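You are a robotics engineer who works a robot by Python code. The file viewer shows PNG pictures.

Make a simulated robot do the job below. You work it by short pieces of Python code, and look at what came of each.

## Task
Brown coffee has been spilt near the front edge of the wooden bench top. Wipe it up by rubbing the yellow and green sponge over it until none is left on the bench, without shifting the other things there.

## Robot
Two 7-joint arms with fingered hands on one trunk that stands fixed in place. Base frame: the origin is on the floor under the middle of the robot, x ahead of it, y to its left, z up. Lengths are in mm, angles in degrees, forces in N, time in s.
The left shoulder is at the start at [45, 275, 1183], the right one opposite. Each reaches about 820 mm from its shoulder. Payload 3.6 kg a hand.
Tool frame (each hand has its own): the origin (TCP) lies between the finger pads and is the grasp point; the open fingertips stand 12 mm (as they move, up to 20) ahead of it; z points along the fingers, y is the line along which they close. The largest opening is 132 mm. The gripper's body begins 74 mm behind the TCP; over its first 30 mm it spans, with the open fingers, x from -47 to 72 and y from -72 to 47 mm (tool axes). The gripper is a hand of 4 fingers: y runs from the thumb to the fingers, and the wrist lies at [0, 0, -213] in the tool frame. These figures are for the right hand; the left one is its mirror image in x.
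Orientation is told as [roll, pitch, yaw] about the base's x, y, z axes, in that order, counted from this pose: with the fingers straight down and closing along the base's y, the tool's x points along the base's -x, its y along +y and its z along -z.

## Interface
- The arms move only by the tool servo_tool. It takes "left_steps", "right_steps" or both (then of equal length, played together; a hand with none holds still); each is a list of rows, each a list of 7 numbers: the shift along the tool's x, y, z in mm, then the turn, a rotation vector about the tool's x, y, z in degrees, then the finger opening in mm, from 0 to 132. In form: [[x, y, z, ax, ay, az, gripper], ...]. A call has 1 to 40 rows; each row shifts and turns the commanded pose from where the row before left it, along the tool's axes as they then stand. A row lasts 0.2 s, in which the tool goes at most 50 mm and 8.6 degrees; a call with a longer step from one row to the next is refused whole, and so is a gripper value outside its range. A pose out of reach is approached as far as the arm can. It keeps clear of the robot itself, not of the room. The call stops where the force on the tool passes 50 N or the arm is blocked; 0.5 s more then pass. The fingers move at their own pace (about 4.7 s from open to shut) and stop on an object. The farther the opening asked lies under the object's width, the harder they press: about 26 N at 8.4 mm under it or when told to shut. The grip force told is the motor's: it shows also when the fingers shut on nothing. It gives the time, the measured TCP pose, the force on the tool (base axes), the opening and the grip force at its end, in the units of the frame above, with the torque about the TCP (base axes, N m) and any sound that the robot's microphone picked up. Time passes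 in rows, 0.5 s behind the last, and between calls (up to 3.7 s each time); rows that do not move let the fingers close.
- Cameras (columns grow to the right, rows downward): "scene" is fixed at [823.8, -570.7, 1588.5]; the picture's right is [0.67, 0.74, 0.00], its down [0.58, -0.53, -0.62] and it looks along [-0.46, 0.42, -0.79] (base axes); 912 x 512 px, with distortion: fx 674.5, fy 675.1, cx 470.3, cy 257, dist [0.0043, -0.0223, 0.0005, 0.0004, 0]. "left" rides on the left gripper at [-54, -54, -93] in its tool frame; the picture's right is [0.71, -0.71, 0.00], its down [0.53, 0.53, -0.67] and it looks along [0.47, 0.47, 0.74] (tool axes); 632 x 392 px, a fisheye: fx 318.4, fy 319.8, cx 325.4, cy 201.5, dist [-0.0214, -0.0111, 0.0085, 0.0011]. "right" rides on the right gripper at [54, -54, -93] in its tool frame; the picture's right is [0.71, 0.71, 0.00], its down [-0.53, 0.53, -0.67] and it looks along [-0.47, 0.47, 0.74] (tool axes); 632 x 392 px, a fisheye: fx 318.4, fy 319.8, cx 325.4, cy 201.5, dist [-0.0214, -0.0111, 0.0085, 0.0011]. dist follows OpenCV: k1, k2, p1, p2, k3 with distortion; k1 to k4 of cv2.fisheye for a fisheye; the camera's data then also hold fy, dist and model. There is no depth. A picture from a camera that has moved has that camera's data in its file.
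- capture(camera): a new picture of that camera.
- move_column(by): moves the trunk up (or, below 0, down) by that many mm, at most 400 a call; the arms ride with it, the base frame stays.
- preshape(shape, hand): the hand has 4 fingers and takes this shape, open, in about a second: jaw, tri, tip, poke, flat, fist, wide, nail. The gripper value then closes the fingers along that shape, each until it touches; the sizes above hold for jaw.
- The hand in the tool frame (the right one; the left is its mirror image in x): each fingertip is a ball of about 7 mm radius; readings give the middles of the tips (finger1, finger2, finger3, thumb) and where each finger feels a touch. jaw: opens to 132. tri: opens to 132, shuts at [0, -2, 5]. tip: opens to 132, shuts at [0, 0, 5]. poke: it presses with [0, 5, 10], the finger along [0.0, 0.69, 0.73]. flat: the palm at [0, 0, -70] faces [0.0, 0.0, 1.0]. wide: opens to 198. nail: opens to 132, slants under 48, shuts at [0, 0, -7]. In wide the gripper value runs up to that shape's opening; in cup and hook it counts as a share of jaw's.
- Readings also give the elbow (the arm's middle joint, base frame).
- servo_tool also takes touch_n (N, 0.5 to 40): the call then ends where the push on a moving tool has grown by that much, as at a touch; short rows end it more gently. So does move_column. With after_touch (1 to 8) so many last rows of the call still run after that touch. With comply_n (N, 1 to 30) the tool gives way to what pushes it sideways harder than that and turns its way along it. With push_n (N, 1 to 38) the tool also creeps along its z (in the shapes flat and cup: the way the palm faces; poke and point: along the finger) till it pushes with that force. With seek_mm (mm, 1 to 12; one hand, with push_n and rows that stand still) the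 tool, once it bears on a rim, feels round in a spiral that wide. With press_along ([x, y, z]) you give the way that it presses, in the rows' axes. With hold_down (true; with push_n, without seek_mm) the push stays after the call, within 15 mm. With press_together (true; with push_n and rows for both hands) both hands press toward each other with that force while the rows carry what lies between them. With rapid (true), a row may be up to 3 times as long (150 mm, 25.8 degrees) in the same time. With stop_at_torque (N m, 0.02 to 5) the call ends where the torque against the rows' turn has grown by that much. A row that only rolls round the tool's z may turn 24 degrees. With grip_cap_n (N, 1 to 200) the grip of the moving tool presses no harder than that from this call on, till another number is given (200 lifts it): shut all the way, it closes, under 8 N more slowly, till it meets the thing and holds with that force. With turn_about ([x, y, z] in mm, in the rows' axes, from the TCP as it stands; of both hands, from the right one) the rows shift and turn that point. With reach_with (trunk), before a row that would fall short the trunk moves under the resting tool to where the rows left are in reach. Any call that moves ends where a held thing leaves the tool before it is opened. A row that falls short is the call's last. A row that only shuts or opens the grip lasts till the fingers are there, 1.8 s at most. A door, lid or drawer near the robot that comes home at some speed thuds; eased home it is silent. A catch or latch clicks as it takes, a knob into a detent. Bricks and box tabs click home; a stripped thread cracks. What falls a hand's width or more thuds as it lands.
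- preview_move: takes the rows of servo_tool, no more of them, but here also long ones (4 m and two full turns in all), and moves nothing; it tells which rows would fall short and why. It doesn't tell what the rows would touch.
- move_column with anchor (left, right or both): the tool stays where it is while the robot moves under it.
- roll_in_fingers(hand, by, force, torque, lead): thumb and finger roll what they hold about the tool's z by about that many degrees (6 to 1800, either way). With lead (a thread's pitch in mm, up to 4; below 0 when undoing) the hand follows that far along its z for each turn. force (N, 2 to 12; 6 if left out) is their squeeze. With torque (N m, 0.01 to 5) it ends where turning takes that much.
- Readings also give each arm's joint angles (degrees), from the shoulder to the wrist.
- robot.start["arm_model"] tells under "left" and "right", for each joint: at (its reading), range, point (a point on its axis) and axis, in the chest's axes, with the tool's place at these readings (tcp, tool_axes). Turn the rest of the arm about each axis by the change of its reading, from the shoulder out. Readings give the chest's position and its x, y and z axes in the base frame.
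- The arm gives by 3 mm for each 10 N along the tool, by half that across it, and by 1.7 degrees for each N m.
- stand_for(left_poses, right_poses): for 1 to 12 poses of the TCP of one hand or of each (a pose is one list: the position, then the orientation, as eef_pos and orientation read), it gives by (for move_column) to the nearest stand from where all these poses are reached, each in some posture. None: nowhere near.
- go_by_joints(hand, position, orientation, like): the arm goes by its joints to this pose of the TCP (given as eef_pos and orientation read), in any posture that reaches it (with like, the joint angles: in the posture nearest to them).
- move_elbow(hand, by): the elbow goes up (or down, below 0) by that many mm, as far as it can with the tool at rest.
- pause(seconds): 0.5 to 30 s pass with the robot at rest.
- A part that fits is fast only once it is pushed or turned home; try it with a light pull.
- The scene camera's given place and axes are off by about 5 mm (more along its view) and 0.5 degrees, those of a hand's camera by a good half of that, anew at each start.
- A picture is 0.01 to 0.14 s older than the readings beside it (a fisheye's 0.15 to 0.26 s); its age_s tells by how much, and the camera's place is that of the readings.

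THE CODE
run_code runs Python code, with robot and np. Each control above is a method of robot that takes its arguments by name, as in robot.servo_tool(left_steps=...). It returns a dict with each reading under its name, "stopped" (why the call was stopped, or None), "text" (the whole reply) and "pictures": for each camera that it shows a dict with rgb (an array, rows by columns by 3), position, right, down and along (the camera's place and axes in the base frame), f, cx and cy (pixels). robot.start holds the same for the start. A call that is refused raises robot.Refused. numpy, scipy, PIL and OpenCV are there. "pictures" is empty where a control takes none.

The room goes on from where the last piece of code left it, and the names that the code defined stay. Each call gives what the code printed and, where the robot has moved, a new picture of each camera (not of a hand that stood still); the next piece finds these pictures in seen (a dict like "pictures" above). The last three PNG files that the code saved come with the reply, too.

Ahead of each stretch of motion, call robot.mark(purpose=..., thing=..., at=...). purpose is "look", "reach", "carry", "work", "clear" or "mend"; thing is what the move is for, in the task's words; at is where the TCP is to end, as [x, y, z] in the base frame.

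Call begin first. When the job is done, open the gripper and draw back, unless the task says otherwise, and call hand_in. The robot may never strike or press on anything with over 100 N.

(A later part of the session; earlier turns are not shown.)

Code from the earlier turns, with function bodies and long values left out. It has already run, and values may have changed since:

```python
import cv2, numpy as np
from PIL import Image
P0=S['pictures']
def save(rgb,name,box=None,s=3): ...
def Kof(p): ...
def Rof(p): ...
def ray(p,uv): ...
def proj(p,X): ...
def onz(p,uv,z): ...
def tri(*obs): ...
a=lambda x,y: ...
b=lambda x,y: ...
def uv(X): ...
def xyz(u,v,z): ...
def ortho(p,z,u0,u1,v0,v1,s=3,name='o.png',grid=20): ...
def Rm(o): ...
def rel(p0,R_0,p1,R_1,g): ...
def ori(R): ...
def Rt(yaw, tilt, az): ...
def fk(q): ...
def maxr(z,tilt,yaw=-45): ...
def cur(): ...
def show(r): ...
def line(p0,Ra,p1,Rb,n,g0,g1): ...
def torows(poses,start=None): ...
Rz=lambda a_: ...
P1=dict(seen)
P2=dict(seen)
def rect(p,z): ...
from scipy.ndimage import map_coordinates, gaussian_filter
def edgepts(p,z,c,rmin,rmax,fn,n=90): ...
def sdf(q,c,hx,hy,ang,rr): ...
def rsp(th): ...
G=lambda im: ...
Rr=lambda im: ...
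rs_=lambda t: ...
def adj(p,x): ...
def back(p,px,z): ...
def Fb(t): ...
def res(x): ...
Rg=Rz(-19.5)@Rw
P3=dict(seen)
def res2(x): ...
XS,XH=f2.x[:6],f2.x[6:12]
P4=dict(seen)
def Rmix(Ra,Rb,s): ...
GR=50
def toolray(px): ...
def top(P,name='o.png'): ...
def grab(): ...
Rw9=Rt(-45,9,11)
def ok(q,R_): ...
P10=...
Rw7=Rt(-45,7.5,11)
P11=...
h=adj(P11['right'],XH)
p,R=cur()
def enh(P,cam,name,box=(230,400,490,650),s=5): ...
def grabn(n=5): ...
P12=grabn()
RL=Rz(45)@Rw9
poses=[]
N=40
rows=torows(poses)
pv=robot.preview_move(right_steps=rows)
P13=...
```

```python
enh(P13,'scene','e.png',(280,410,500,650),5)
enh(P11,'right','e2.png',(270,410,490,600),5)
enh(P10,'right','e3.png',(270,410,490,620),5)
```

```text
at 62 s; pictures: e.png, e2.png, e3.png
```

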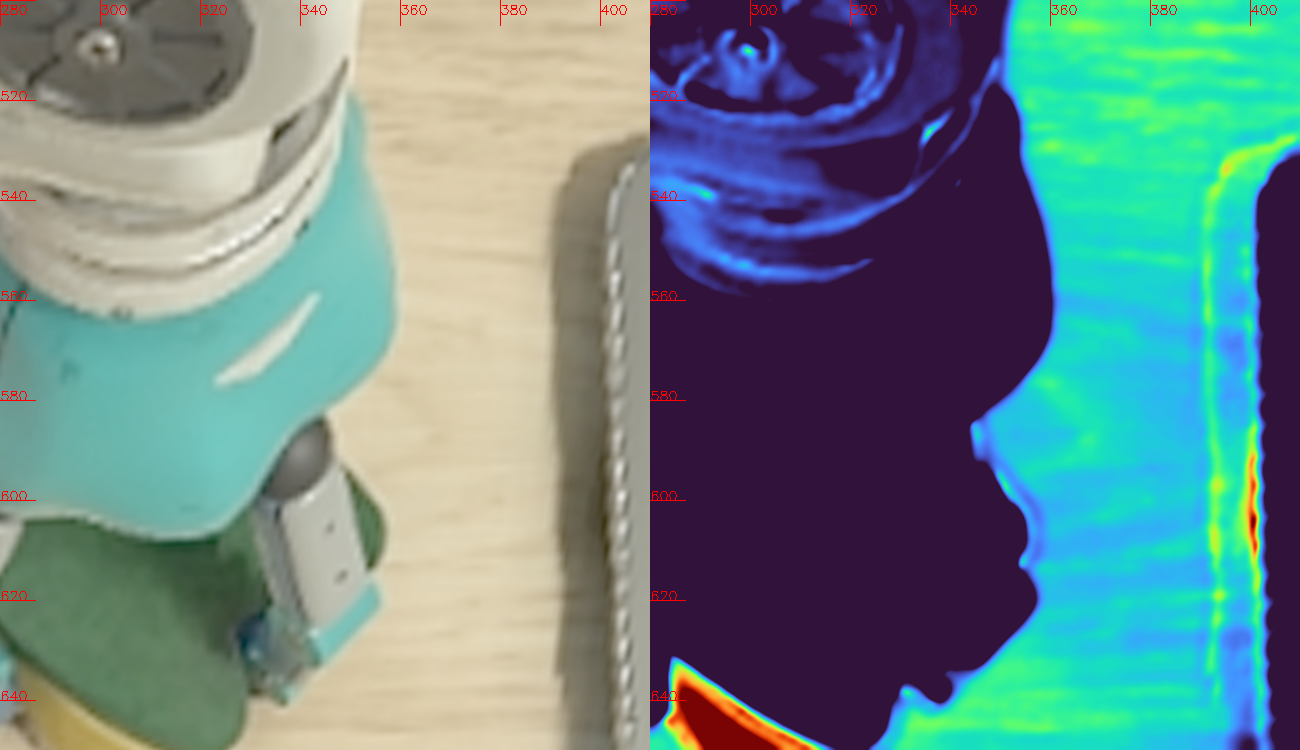

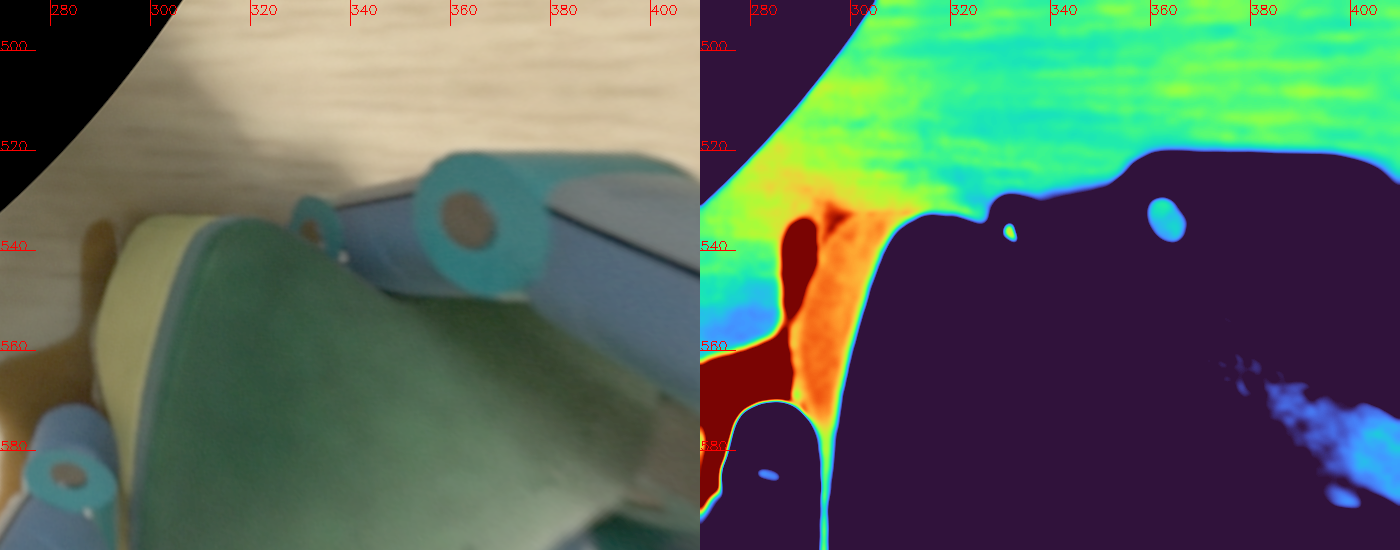

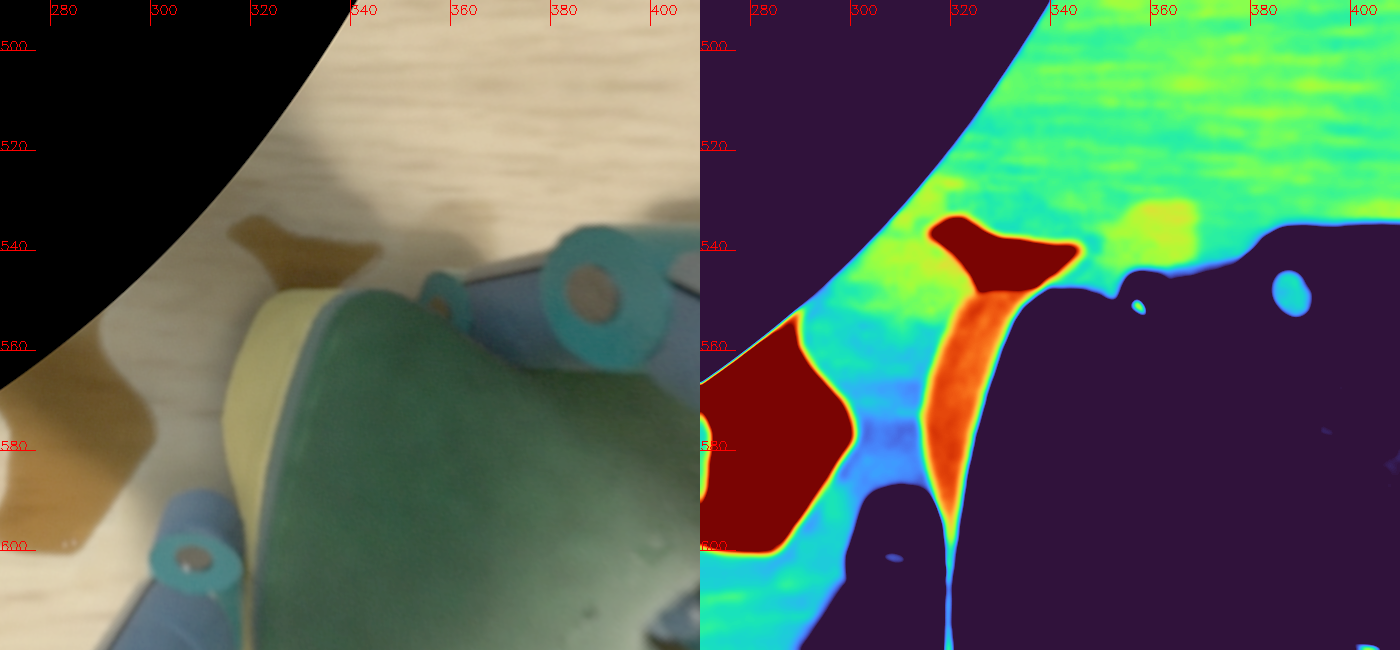

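```python
pts=[(304,604),(306,588),(306,570)]
for i in range(1,26):
    th=2*np.pi*(i+1)/8
    pts.append((311-5*np.sin(th),541+23*np.cos(th)))
pts=pts[:3]+[(306,554)]+pts[3:]
pts+=[(311,526),(322,523),(331,535),(334,553),(334,573),(331,592),(323,606),(312,613)]
poses=[(xyz(u,v,869.3),Rz(45)@Rmix(Rw9,Rw7,min(1,(i+1)/5)),GR) for i,(u,v) in enumerate(pts)]
rows=torows(poses);pv=robot.preview_move(right_steps=rows);print(len(rows),pv['text'])
if pv['text'].startswith('every'):
    robot.mark(purpose='work',thing='spilt coffee',at=[float(x) for x in poses[-1][0]])
    last=robot.servo_tool(right_steps=rows);show(last)
    if last['stopped'] is None:
        p,R=cur()
        wp=[(311,614,876,0),(306,618,890,.02),(293,626,905,.09),(270,637,915,.2),(240,648,920,.32),(205,657,921,.44),(170,662,921,.56),(140,665,920,.67),(120,666,918,.75)]
        poses=[(xyz(u,v,z),Rmix(R,Rg,s),GR) for u,v,z,s in wp]
        rows=torows(poses);pv=robot.preview_move(right_steps=rows);print(pv['text'])
        if pv['text'].startswith('every'):
            robot.mark(purpose='carry',thing='yellow and green sponge',at=[float(x) for x in poses[-1][0]])
            last=robot.servo_tool(right_steps=rows);show(last)
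            P14=grabn();top(P14);enh(P14,'scene','e.png',(230,410,480,670),4.5);enh(P14,'right','e2.png',(230,410,480,670),4.5)
```

```text
37 every row is in reach
right fingertips at the last pose, as now bent (base frame): [[625.0, -212.0, 857.0], [656.0, -192.0, 863.0], [688.0, -213.0, 862.0], [656.0, -251.0, 857.0]]
stopped None t 70.1
  eef_pos [654.8, -212.2, 869.7]
  orientation [6.3, -4.3, -0.4]
  wrist_force [-0.2, 2.0, 3.5]
  ft_torque [0.04, -0.09, 0.07]
  gripper_width 45.9
  grasp_force 0.8
  fingertips [[31.1, 0.2, 8.9], [-0.2, 21.5, 7.4], [-30.5, 0.0, 8.8], [-0.6, -39.4, 6.2]]
  joint angles [94.4, 35.9, -51.8, 45.6, 80.0, -99.2, -61.8]
  elbow [379.3, -339.7, 1010.5]
  uv [312.97 613.06] tips [[292.5, 590.6, 858.6], [329.2, 597.9, 864.7], [335.5, 634.5, 863.3], [286.5, 641.1, 859.3]]
  right joints allow a turn about the tool's z of [230.0, -110.0]
every row is in reach
right fingertips at the last pose, as now bent (base frame): [[538.0, -364.0, 905.0], [573.0, -373.0, 913.0], [578.0, -410.0, 912.0], [529.0, -413.0, 905.0]]
stopped None t 72.3
  eef_pos [554.1, -387.5, 916.4]
  orientation [8.8, -6.6, -49.0]
  wrist_force [-0.1, 0.0, 0.1]
  ft_torque [-0.02, -0.01, -0.04]
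  gripper_width 46.1
  grasp_force 0.4
  fingertips [[31.1, 0.2, 8.9], [-0.2, 22.2, 6.4], [-31.9, -0.1, 7.8], [0.4, -39.0, 5.5]]
  joint angles [79.5, 71.0, -41.9, 85.9, 86.2, -103.6, -9.9]
  elbow [275.3, -510.0, 1014.1]
  uv [117.8  665.81] tips [[121.4, 636.1, 904.1], [140.6, 667.9, 913.5], [116.6, 698.4, 912.4], [80.1, 664.1, 905.0]]
  right joints allow a turn about the tool's z of [180.0, -160.0]
at 72 s; pictures: scene, right, o.png, e.png, e2.png
```

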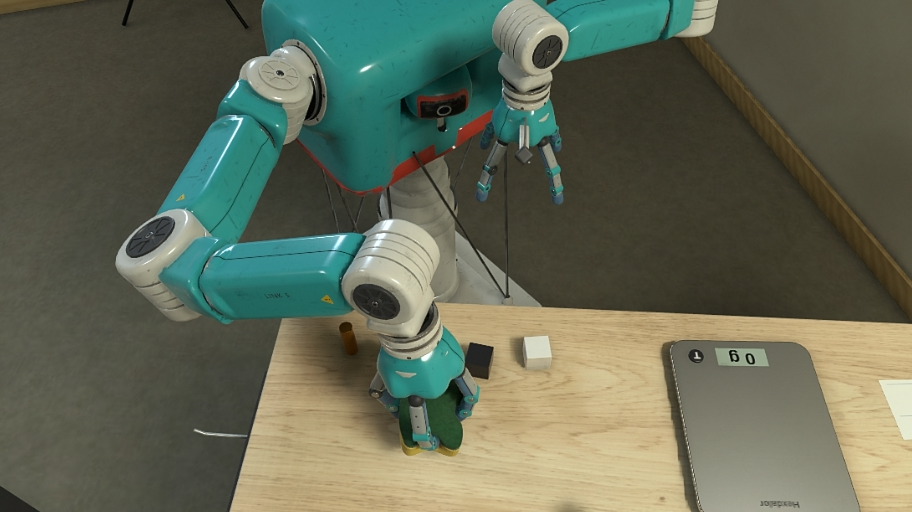

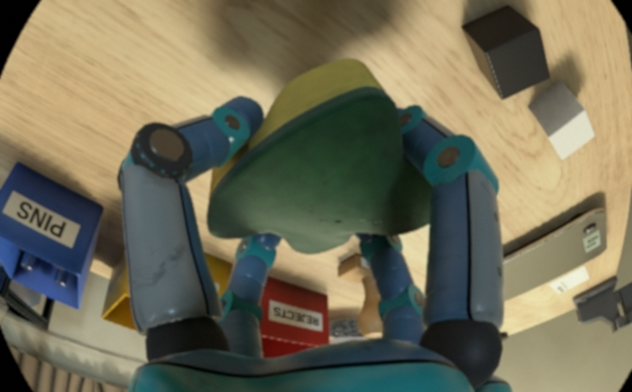

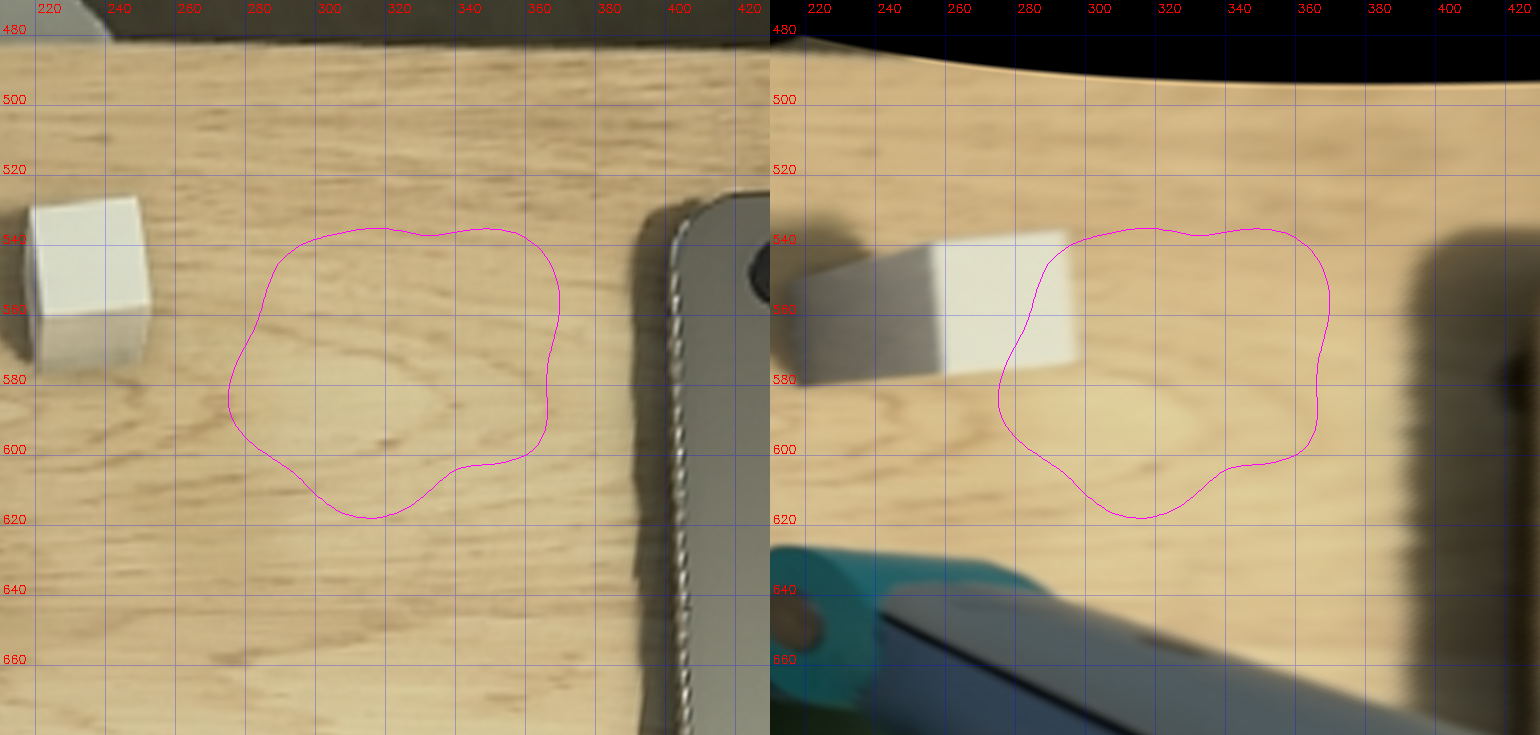

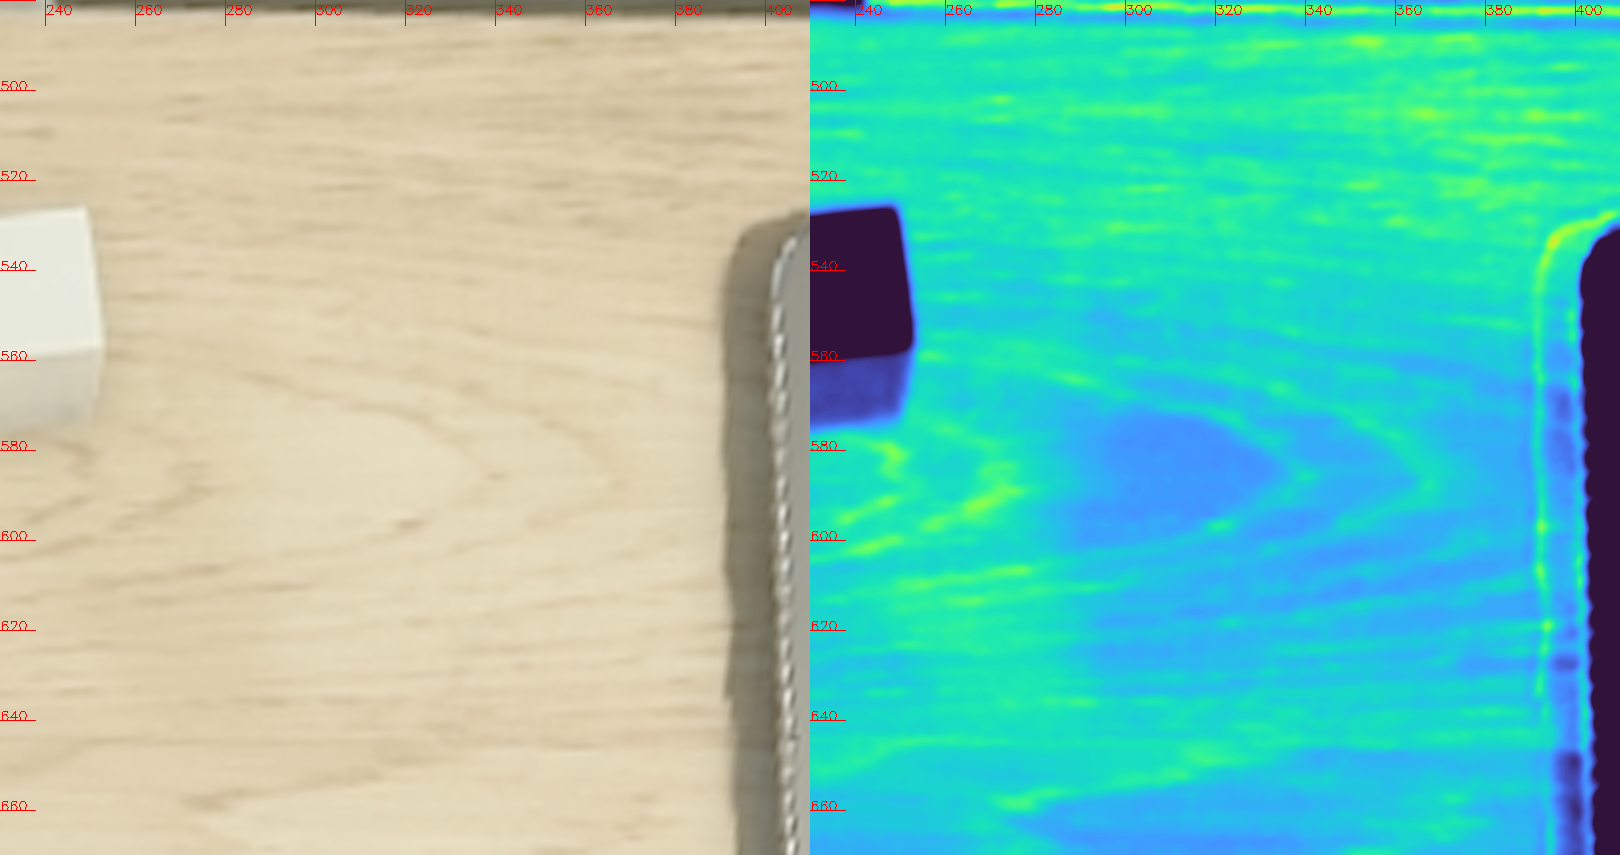

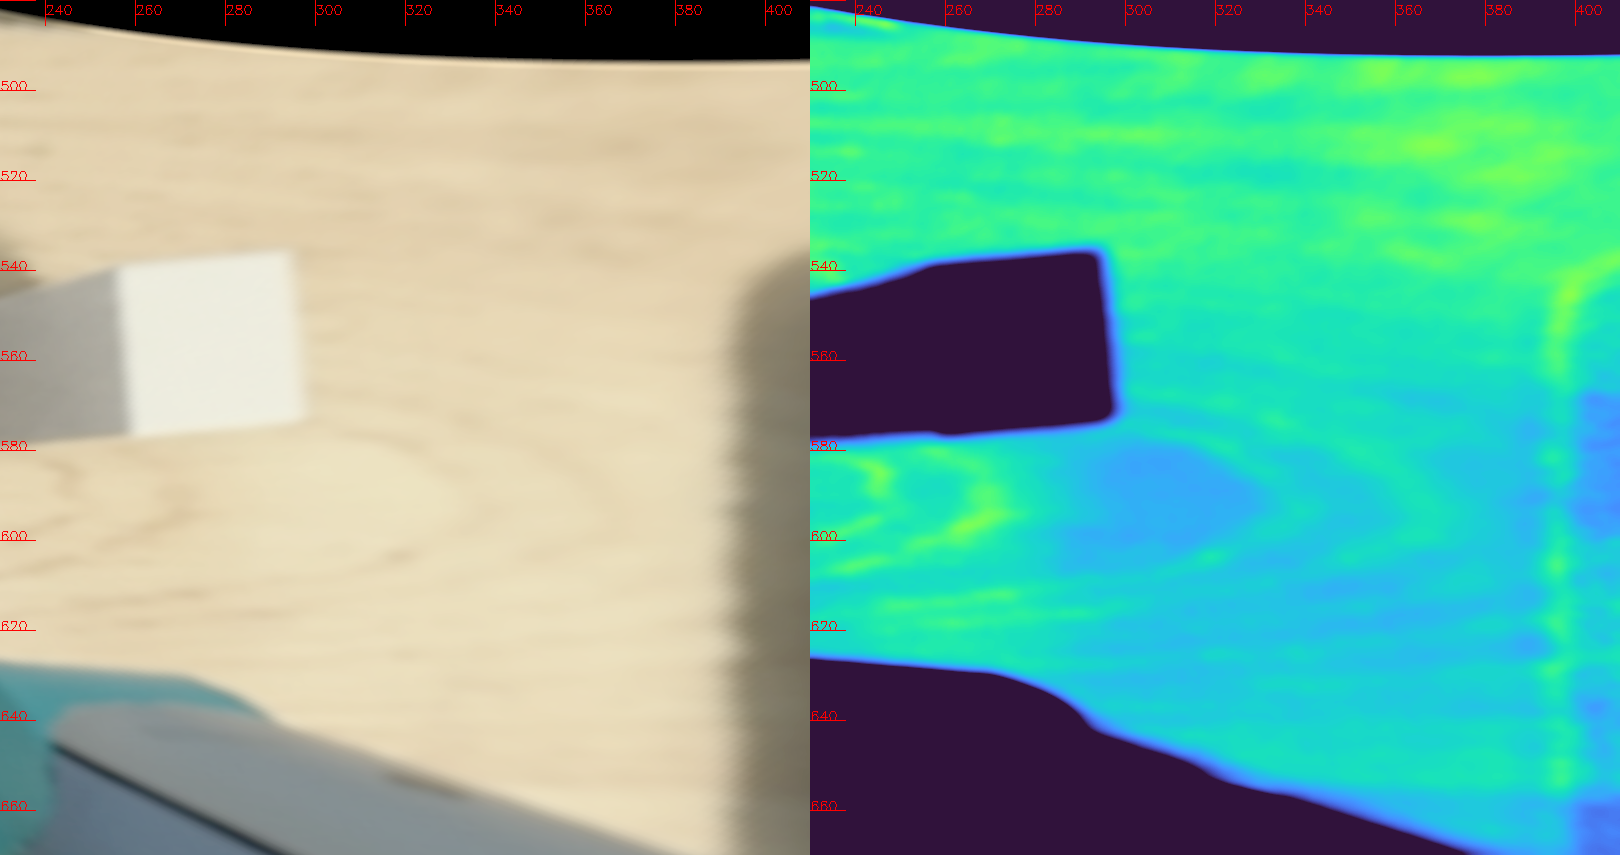

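```python
A=np.mean([P0['scene']['rgb'],P1['scene']['rgb'],P2['scene']['rgb']],0);B=P14['scene']['rgb'].astype(float)
def lr(x): g=gaussian_filter(x,(1,1,0))+3;return np.log(g[...,0]/g[...,2])
D=(lr(B)-lr(A))[295:470,490:720];D-=np.median(D)
im=cv2.applyColorMap((np.clip(D/.16+.5,0,1)*255).astype(np.uint8),cv2.COLORMAP_TURBO)[...,::-1]
save(np.hstack([im,B[295:470,490:720]]),'d.png',None,3.6)
```

```text
at 72 s; pictures: d.png
```

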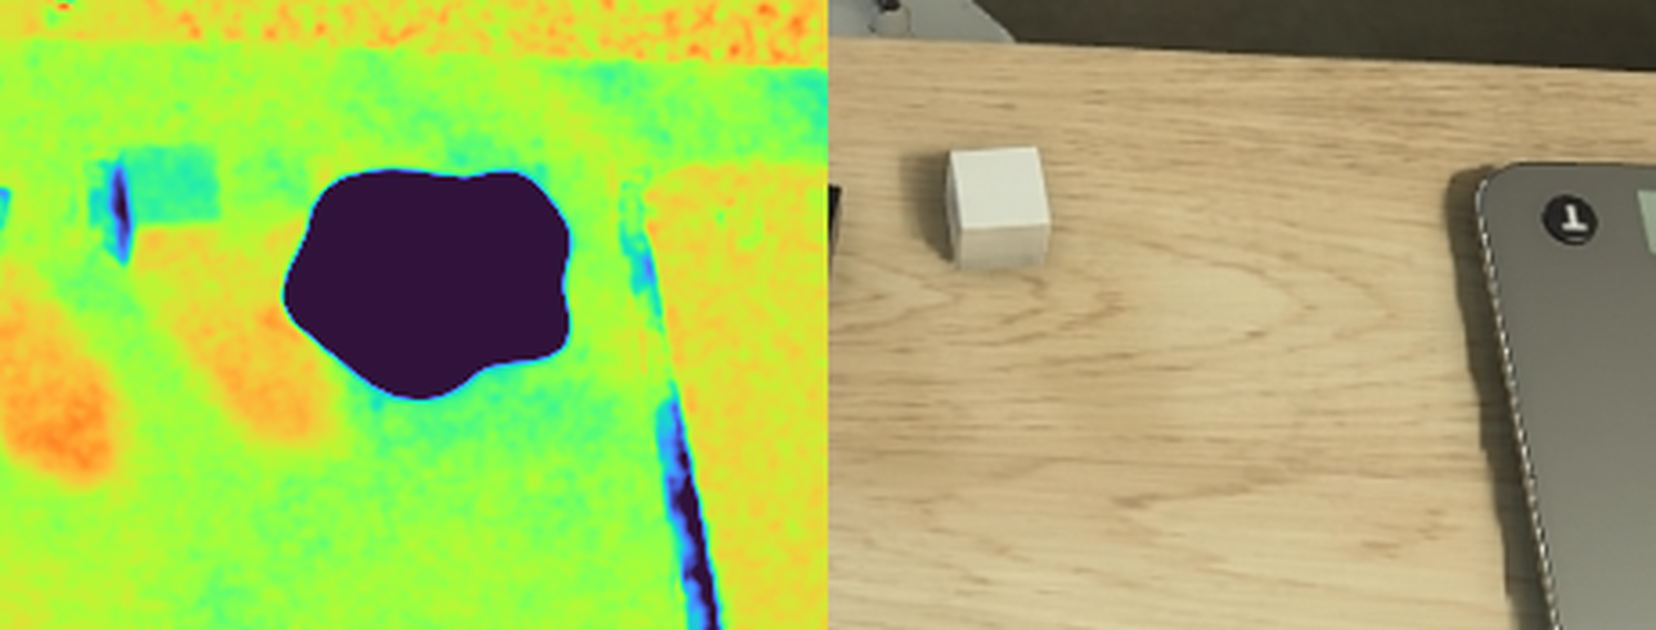

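```python
p,R=cur()
wp=[(105,666,916,.15),(84,667,913,.42),(64,668,906,.7),(49,668,896,.9),(42,668,886,1),(40,668,878,1),(40,668,874,1)]
poses=[(xyz(u,v,z),Rmix(R,Rg,s),GR) for u,v,z,s in wp]
robot.mark(purpose='carry',thing='yellow and green sponge',at=[float(x) for x in poses[-1][0]])
last=robot.servo_tool(right_steps=torows(poses));show(last)
P15=grabn(8)
def diff(P):
    B=P['scene']['rgb'].astype(float)
    D=(lr(B)-lr(A))[295:470,490:720];D-=np.median(D)
    im=cv2.applyColorMap((np.clip(D/.16+.5,0,1)*255).astype(np.uint8),cv2.COLORMAP_TURBO)[...,::-1]
    save(np.hstack([im,B[295:470,490:720]]),'d.png',None,3.6)
A=np.mean([P3['scene']['rgb'],P4['scene']['rgb']],0);diff(P15)
```

```text
stopped None t 74.3
  eef_pos [504.9, -444.1, 874.4]
  orientation [9.6, -6.4, -64.7]
  wrist_force [-0.5, 0.1, 1.0]
  ft_torque [-0.04, -0.05, -0.01]
  gripper_width 46.1
  grasp_force 0.5
  fingertips [[31.1, 0.2, 8.9], [-0.2, 22.2, 6.4], [-31.9, -0.1, 7.8], [-0.4, -39.0, 6.3]]
  joint angles [65.4, 84.2, -38.0, 98.4, 88.8, -95.9, 4.3]
  elbow [208.3, -559.7, 1008.3]
  uv [ 42.99 671.04] tips [[54.7, 643.4, 862.2], [64.4, 679.2, 871.8], [33.1, 702.1, 870.3], [7.2, 660.1, 861.8]]
  right joints allow a turn about the tool's z of [160.0, -170.0]
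at 74 s; pictures: scene, right, d.png
```

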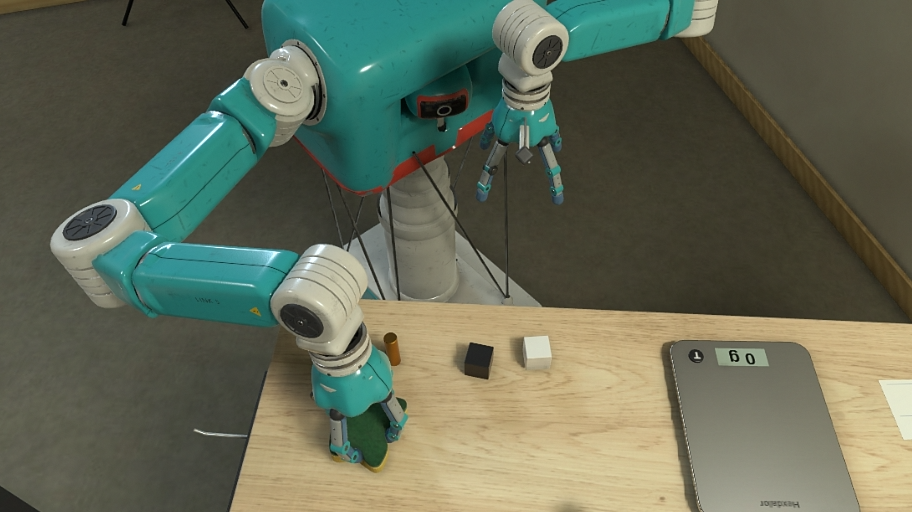

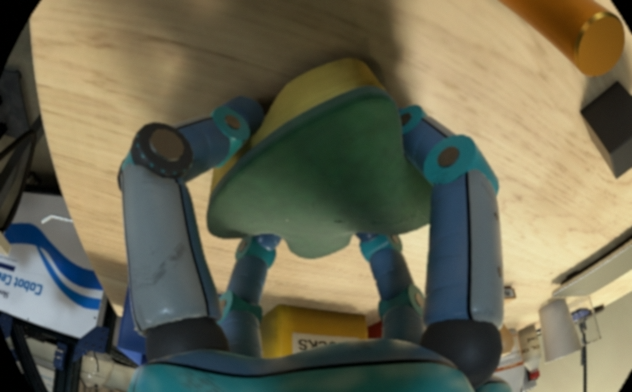

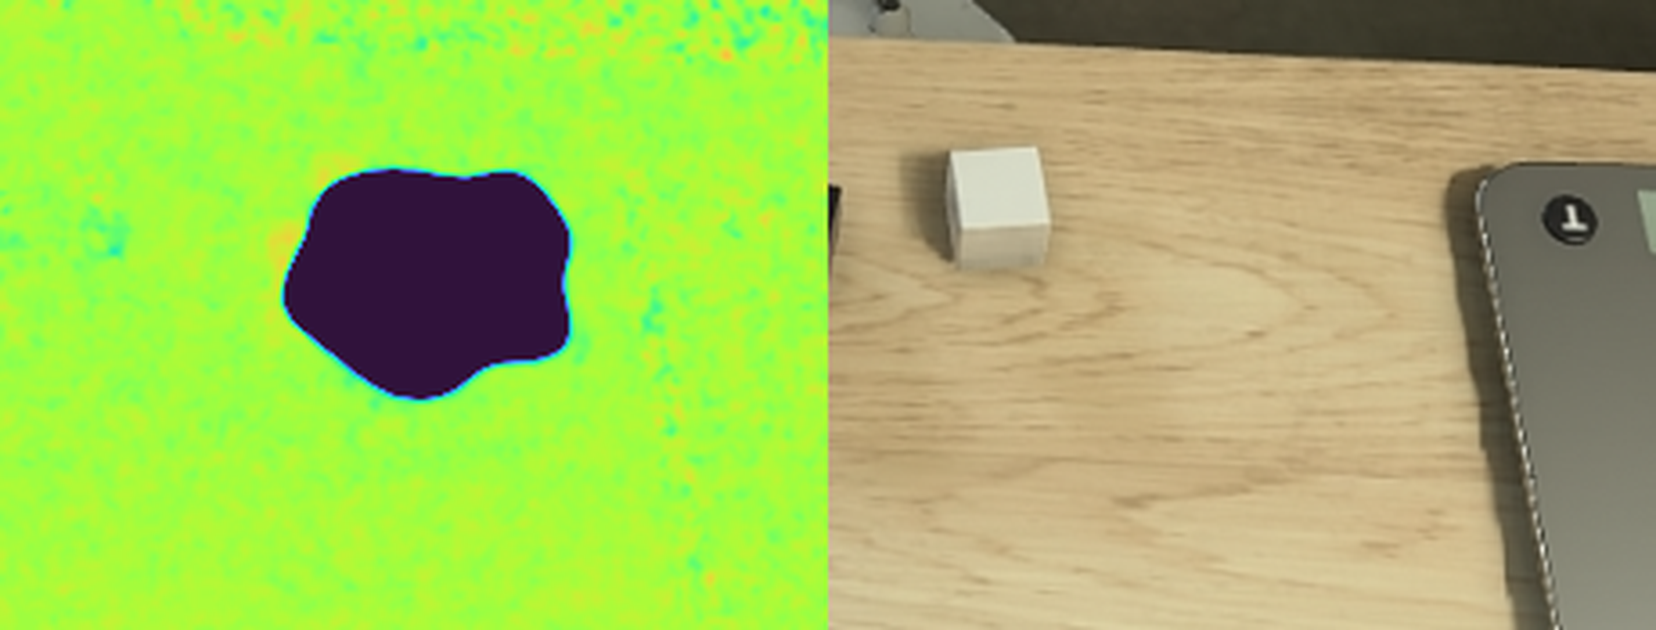

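```python
def spot(P):
    D=(lr(P['scene']['rgb'].astype(float))-lr(A))[295:470,490:720];D-=np.median(D)
    return D[63:70,75:80].mean().round(4),D[43:46,89:98].mean().round(4),D[86:93,72:77].mean().round(4),D[120:160,20:160].std().round(4)
print(spot(P15))
last=robot.pause(seconds=10)
P16=grabn(8);print(spot(P16));diff(P16)
```

```text
(np.float64(0.0129), np.float64(0.0089), np.float64(0.0057), np.float64(0.0023))
(np.float64(0.0013), np.float64(-0.0014), np.float64(-0.0069), np.float64(0.0023))
at 84 s; pictures: scene, d.png
```

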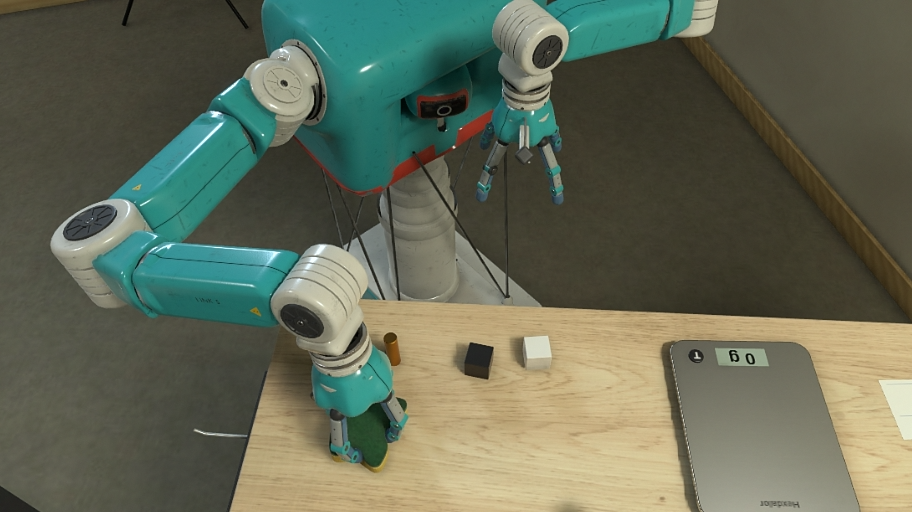

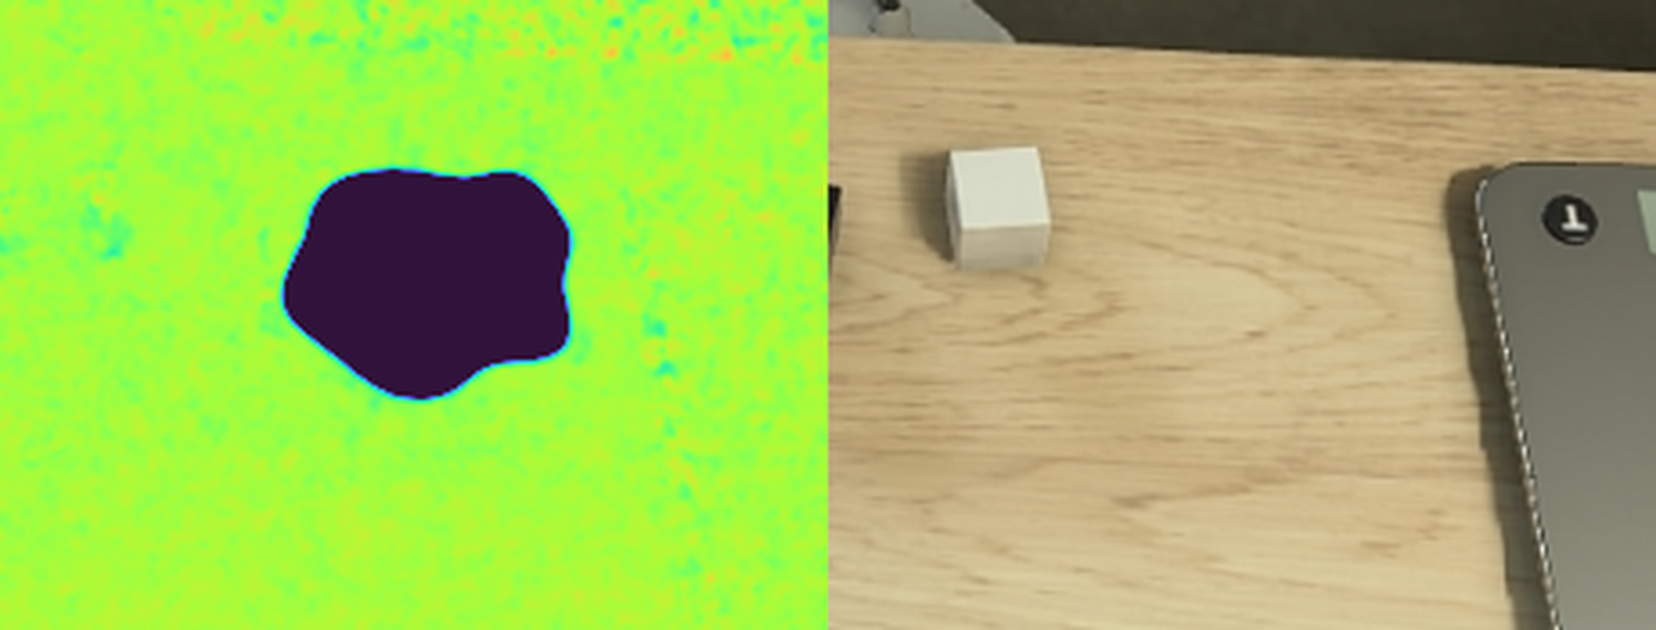

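```python
p,R=cur()
poses=[(p,R,112),(p,R,112),(p+[0,0,4],R,112),(p+[0,0,14],R,112),(p+[0,0,32],R,112),(p+[0,0,55],R,116),(p+[0,0,80],R,124),(p+[0,0,100],R,132),(p+[0,0,110],R,132)]
rows=torows(poses);pv=robot.preview_move(right_steps=rows);print(pv['text'])
if pv['text'].startswith('every'):
    robot.mark(purpose='clear',thing='yellow and green sponge',at=[float(x) for x in poses[-1][0]])
    last=robot.servo_tool(right_steps=rows);show(last)
    P17=grabn(3);save(np.vstack([P0['scene']['rgb'][290:512,260:860],P17['scene']['rgb'][290:512,260:860]]),'d.png',None,2.4)
```

```text
every row is in reach
right fingertips at the last pose, as now bent (base frame): [[491.0, -416.0, 972.0], [524.0, -434.0, 981.0], [518.0, -473.0, 980.0], [469.0, -461.0, 971.0]]
stopped None t 87.4
  eef_pos [503.4, -442.6, 985.9]
  orientation [9.8, -6.4, -64.7]
  wrist_force [1.0, -0.1, -0.3]
  ft_torque [-0.03, 0.01, 0.0]
  gripper_width 131.2
  grasp_force 0.0
  fingertips [[73.2, 0.1, 4.6], [-0.3, 72.8, 5.6], [-72.2, 0.2, 4.9], [-0.7, -73.0, 5.0]]
  joint angles [85.8, 83.8, -44.2, 89.2, 94.0, -107.8, 1.5]
  elbow [224.8, -539.9, 1058.8]
  uv [ 42.99 668.92] tips [[68.2, 601.2, 973.3], [111.6, 693.0, 992.8], [19.6, 737.3, 989.2], [-24.8, 647.4, 968.7]]
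  right joints allow a turn about the tool's z of [170.0, -170.0]
at 87 s; pictures: scene, right, d.png
```

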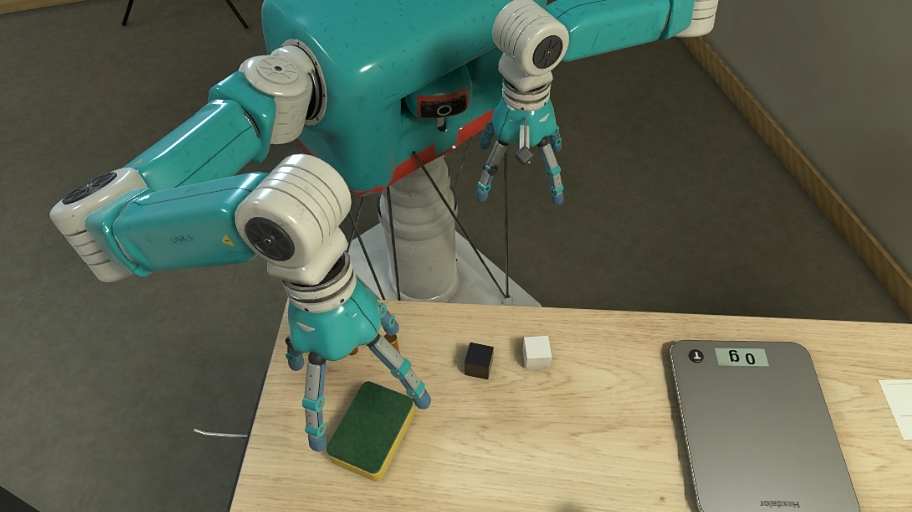

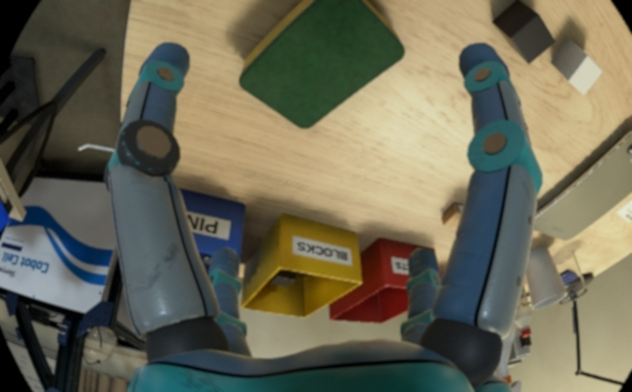

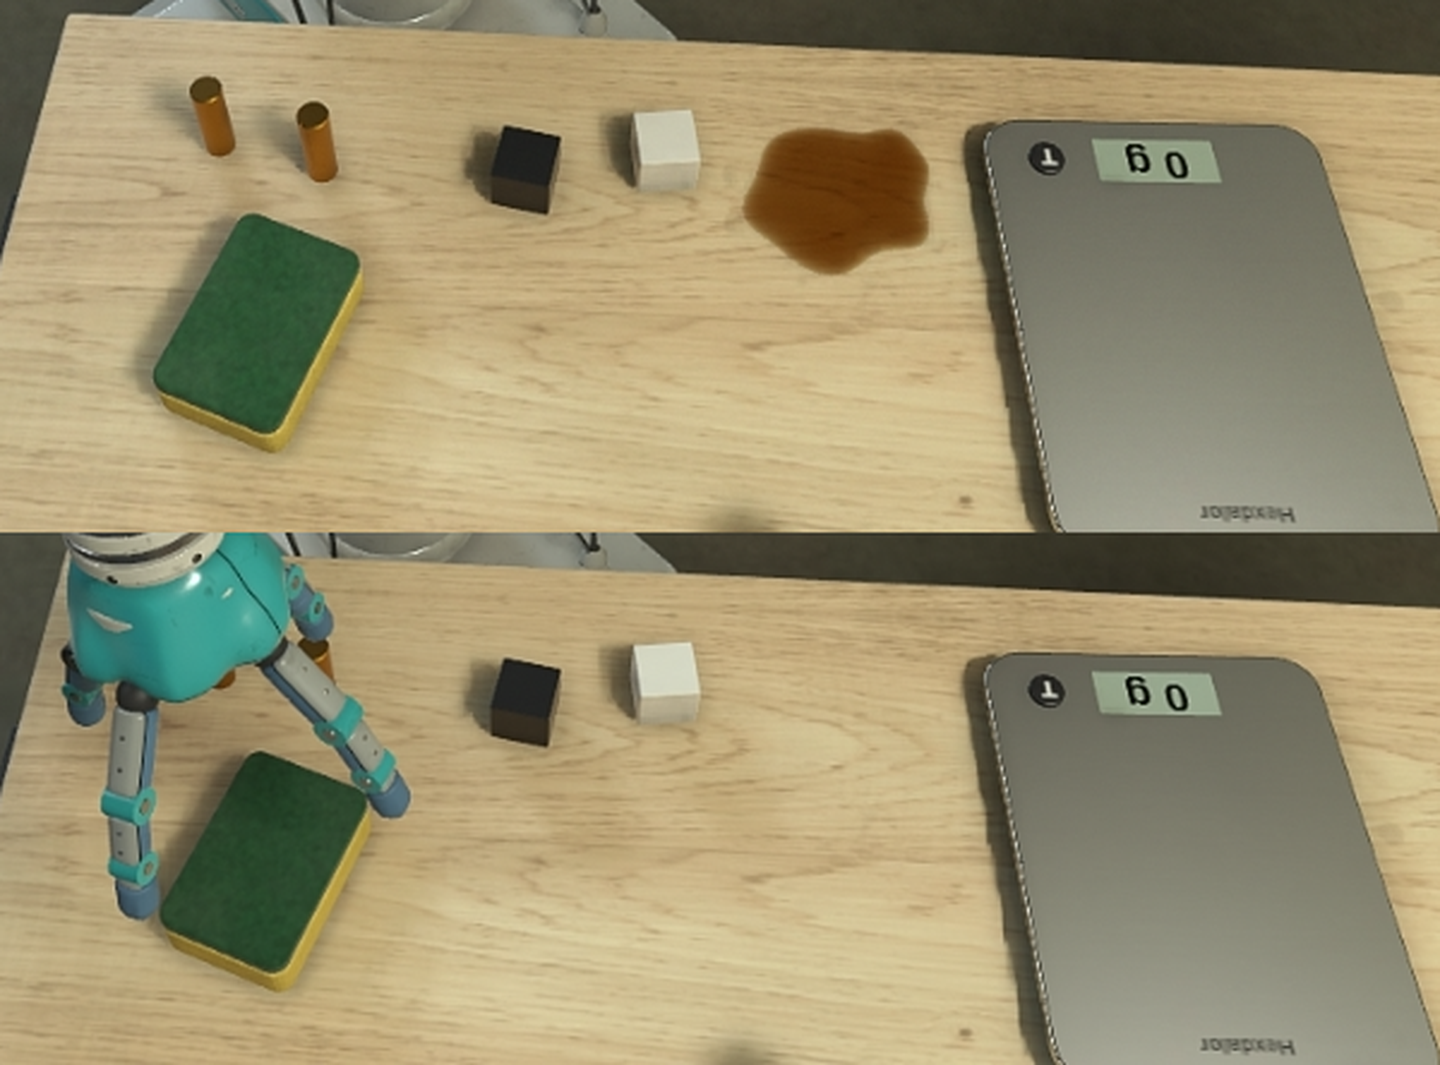

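Request:
hand_in()

```text
Handed in.
```

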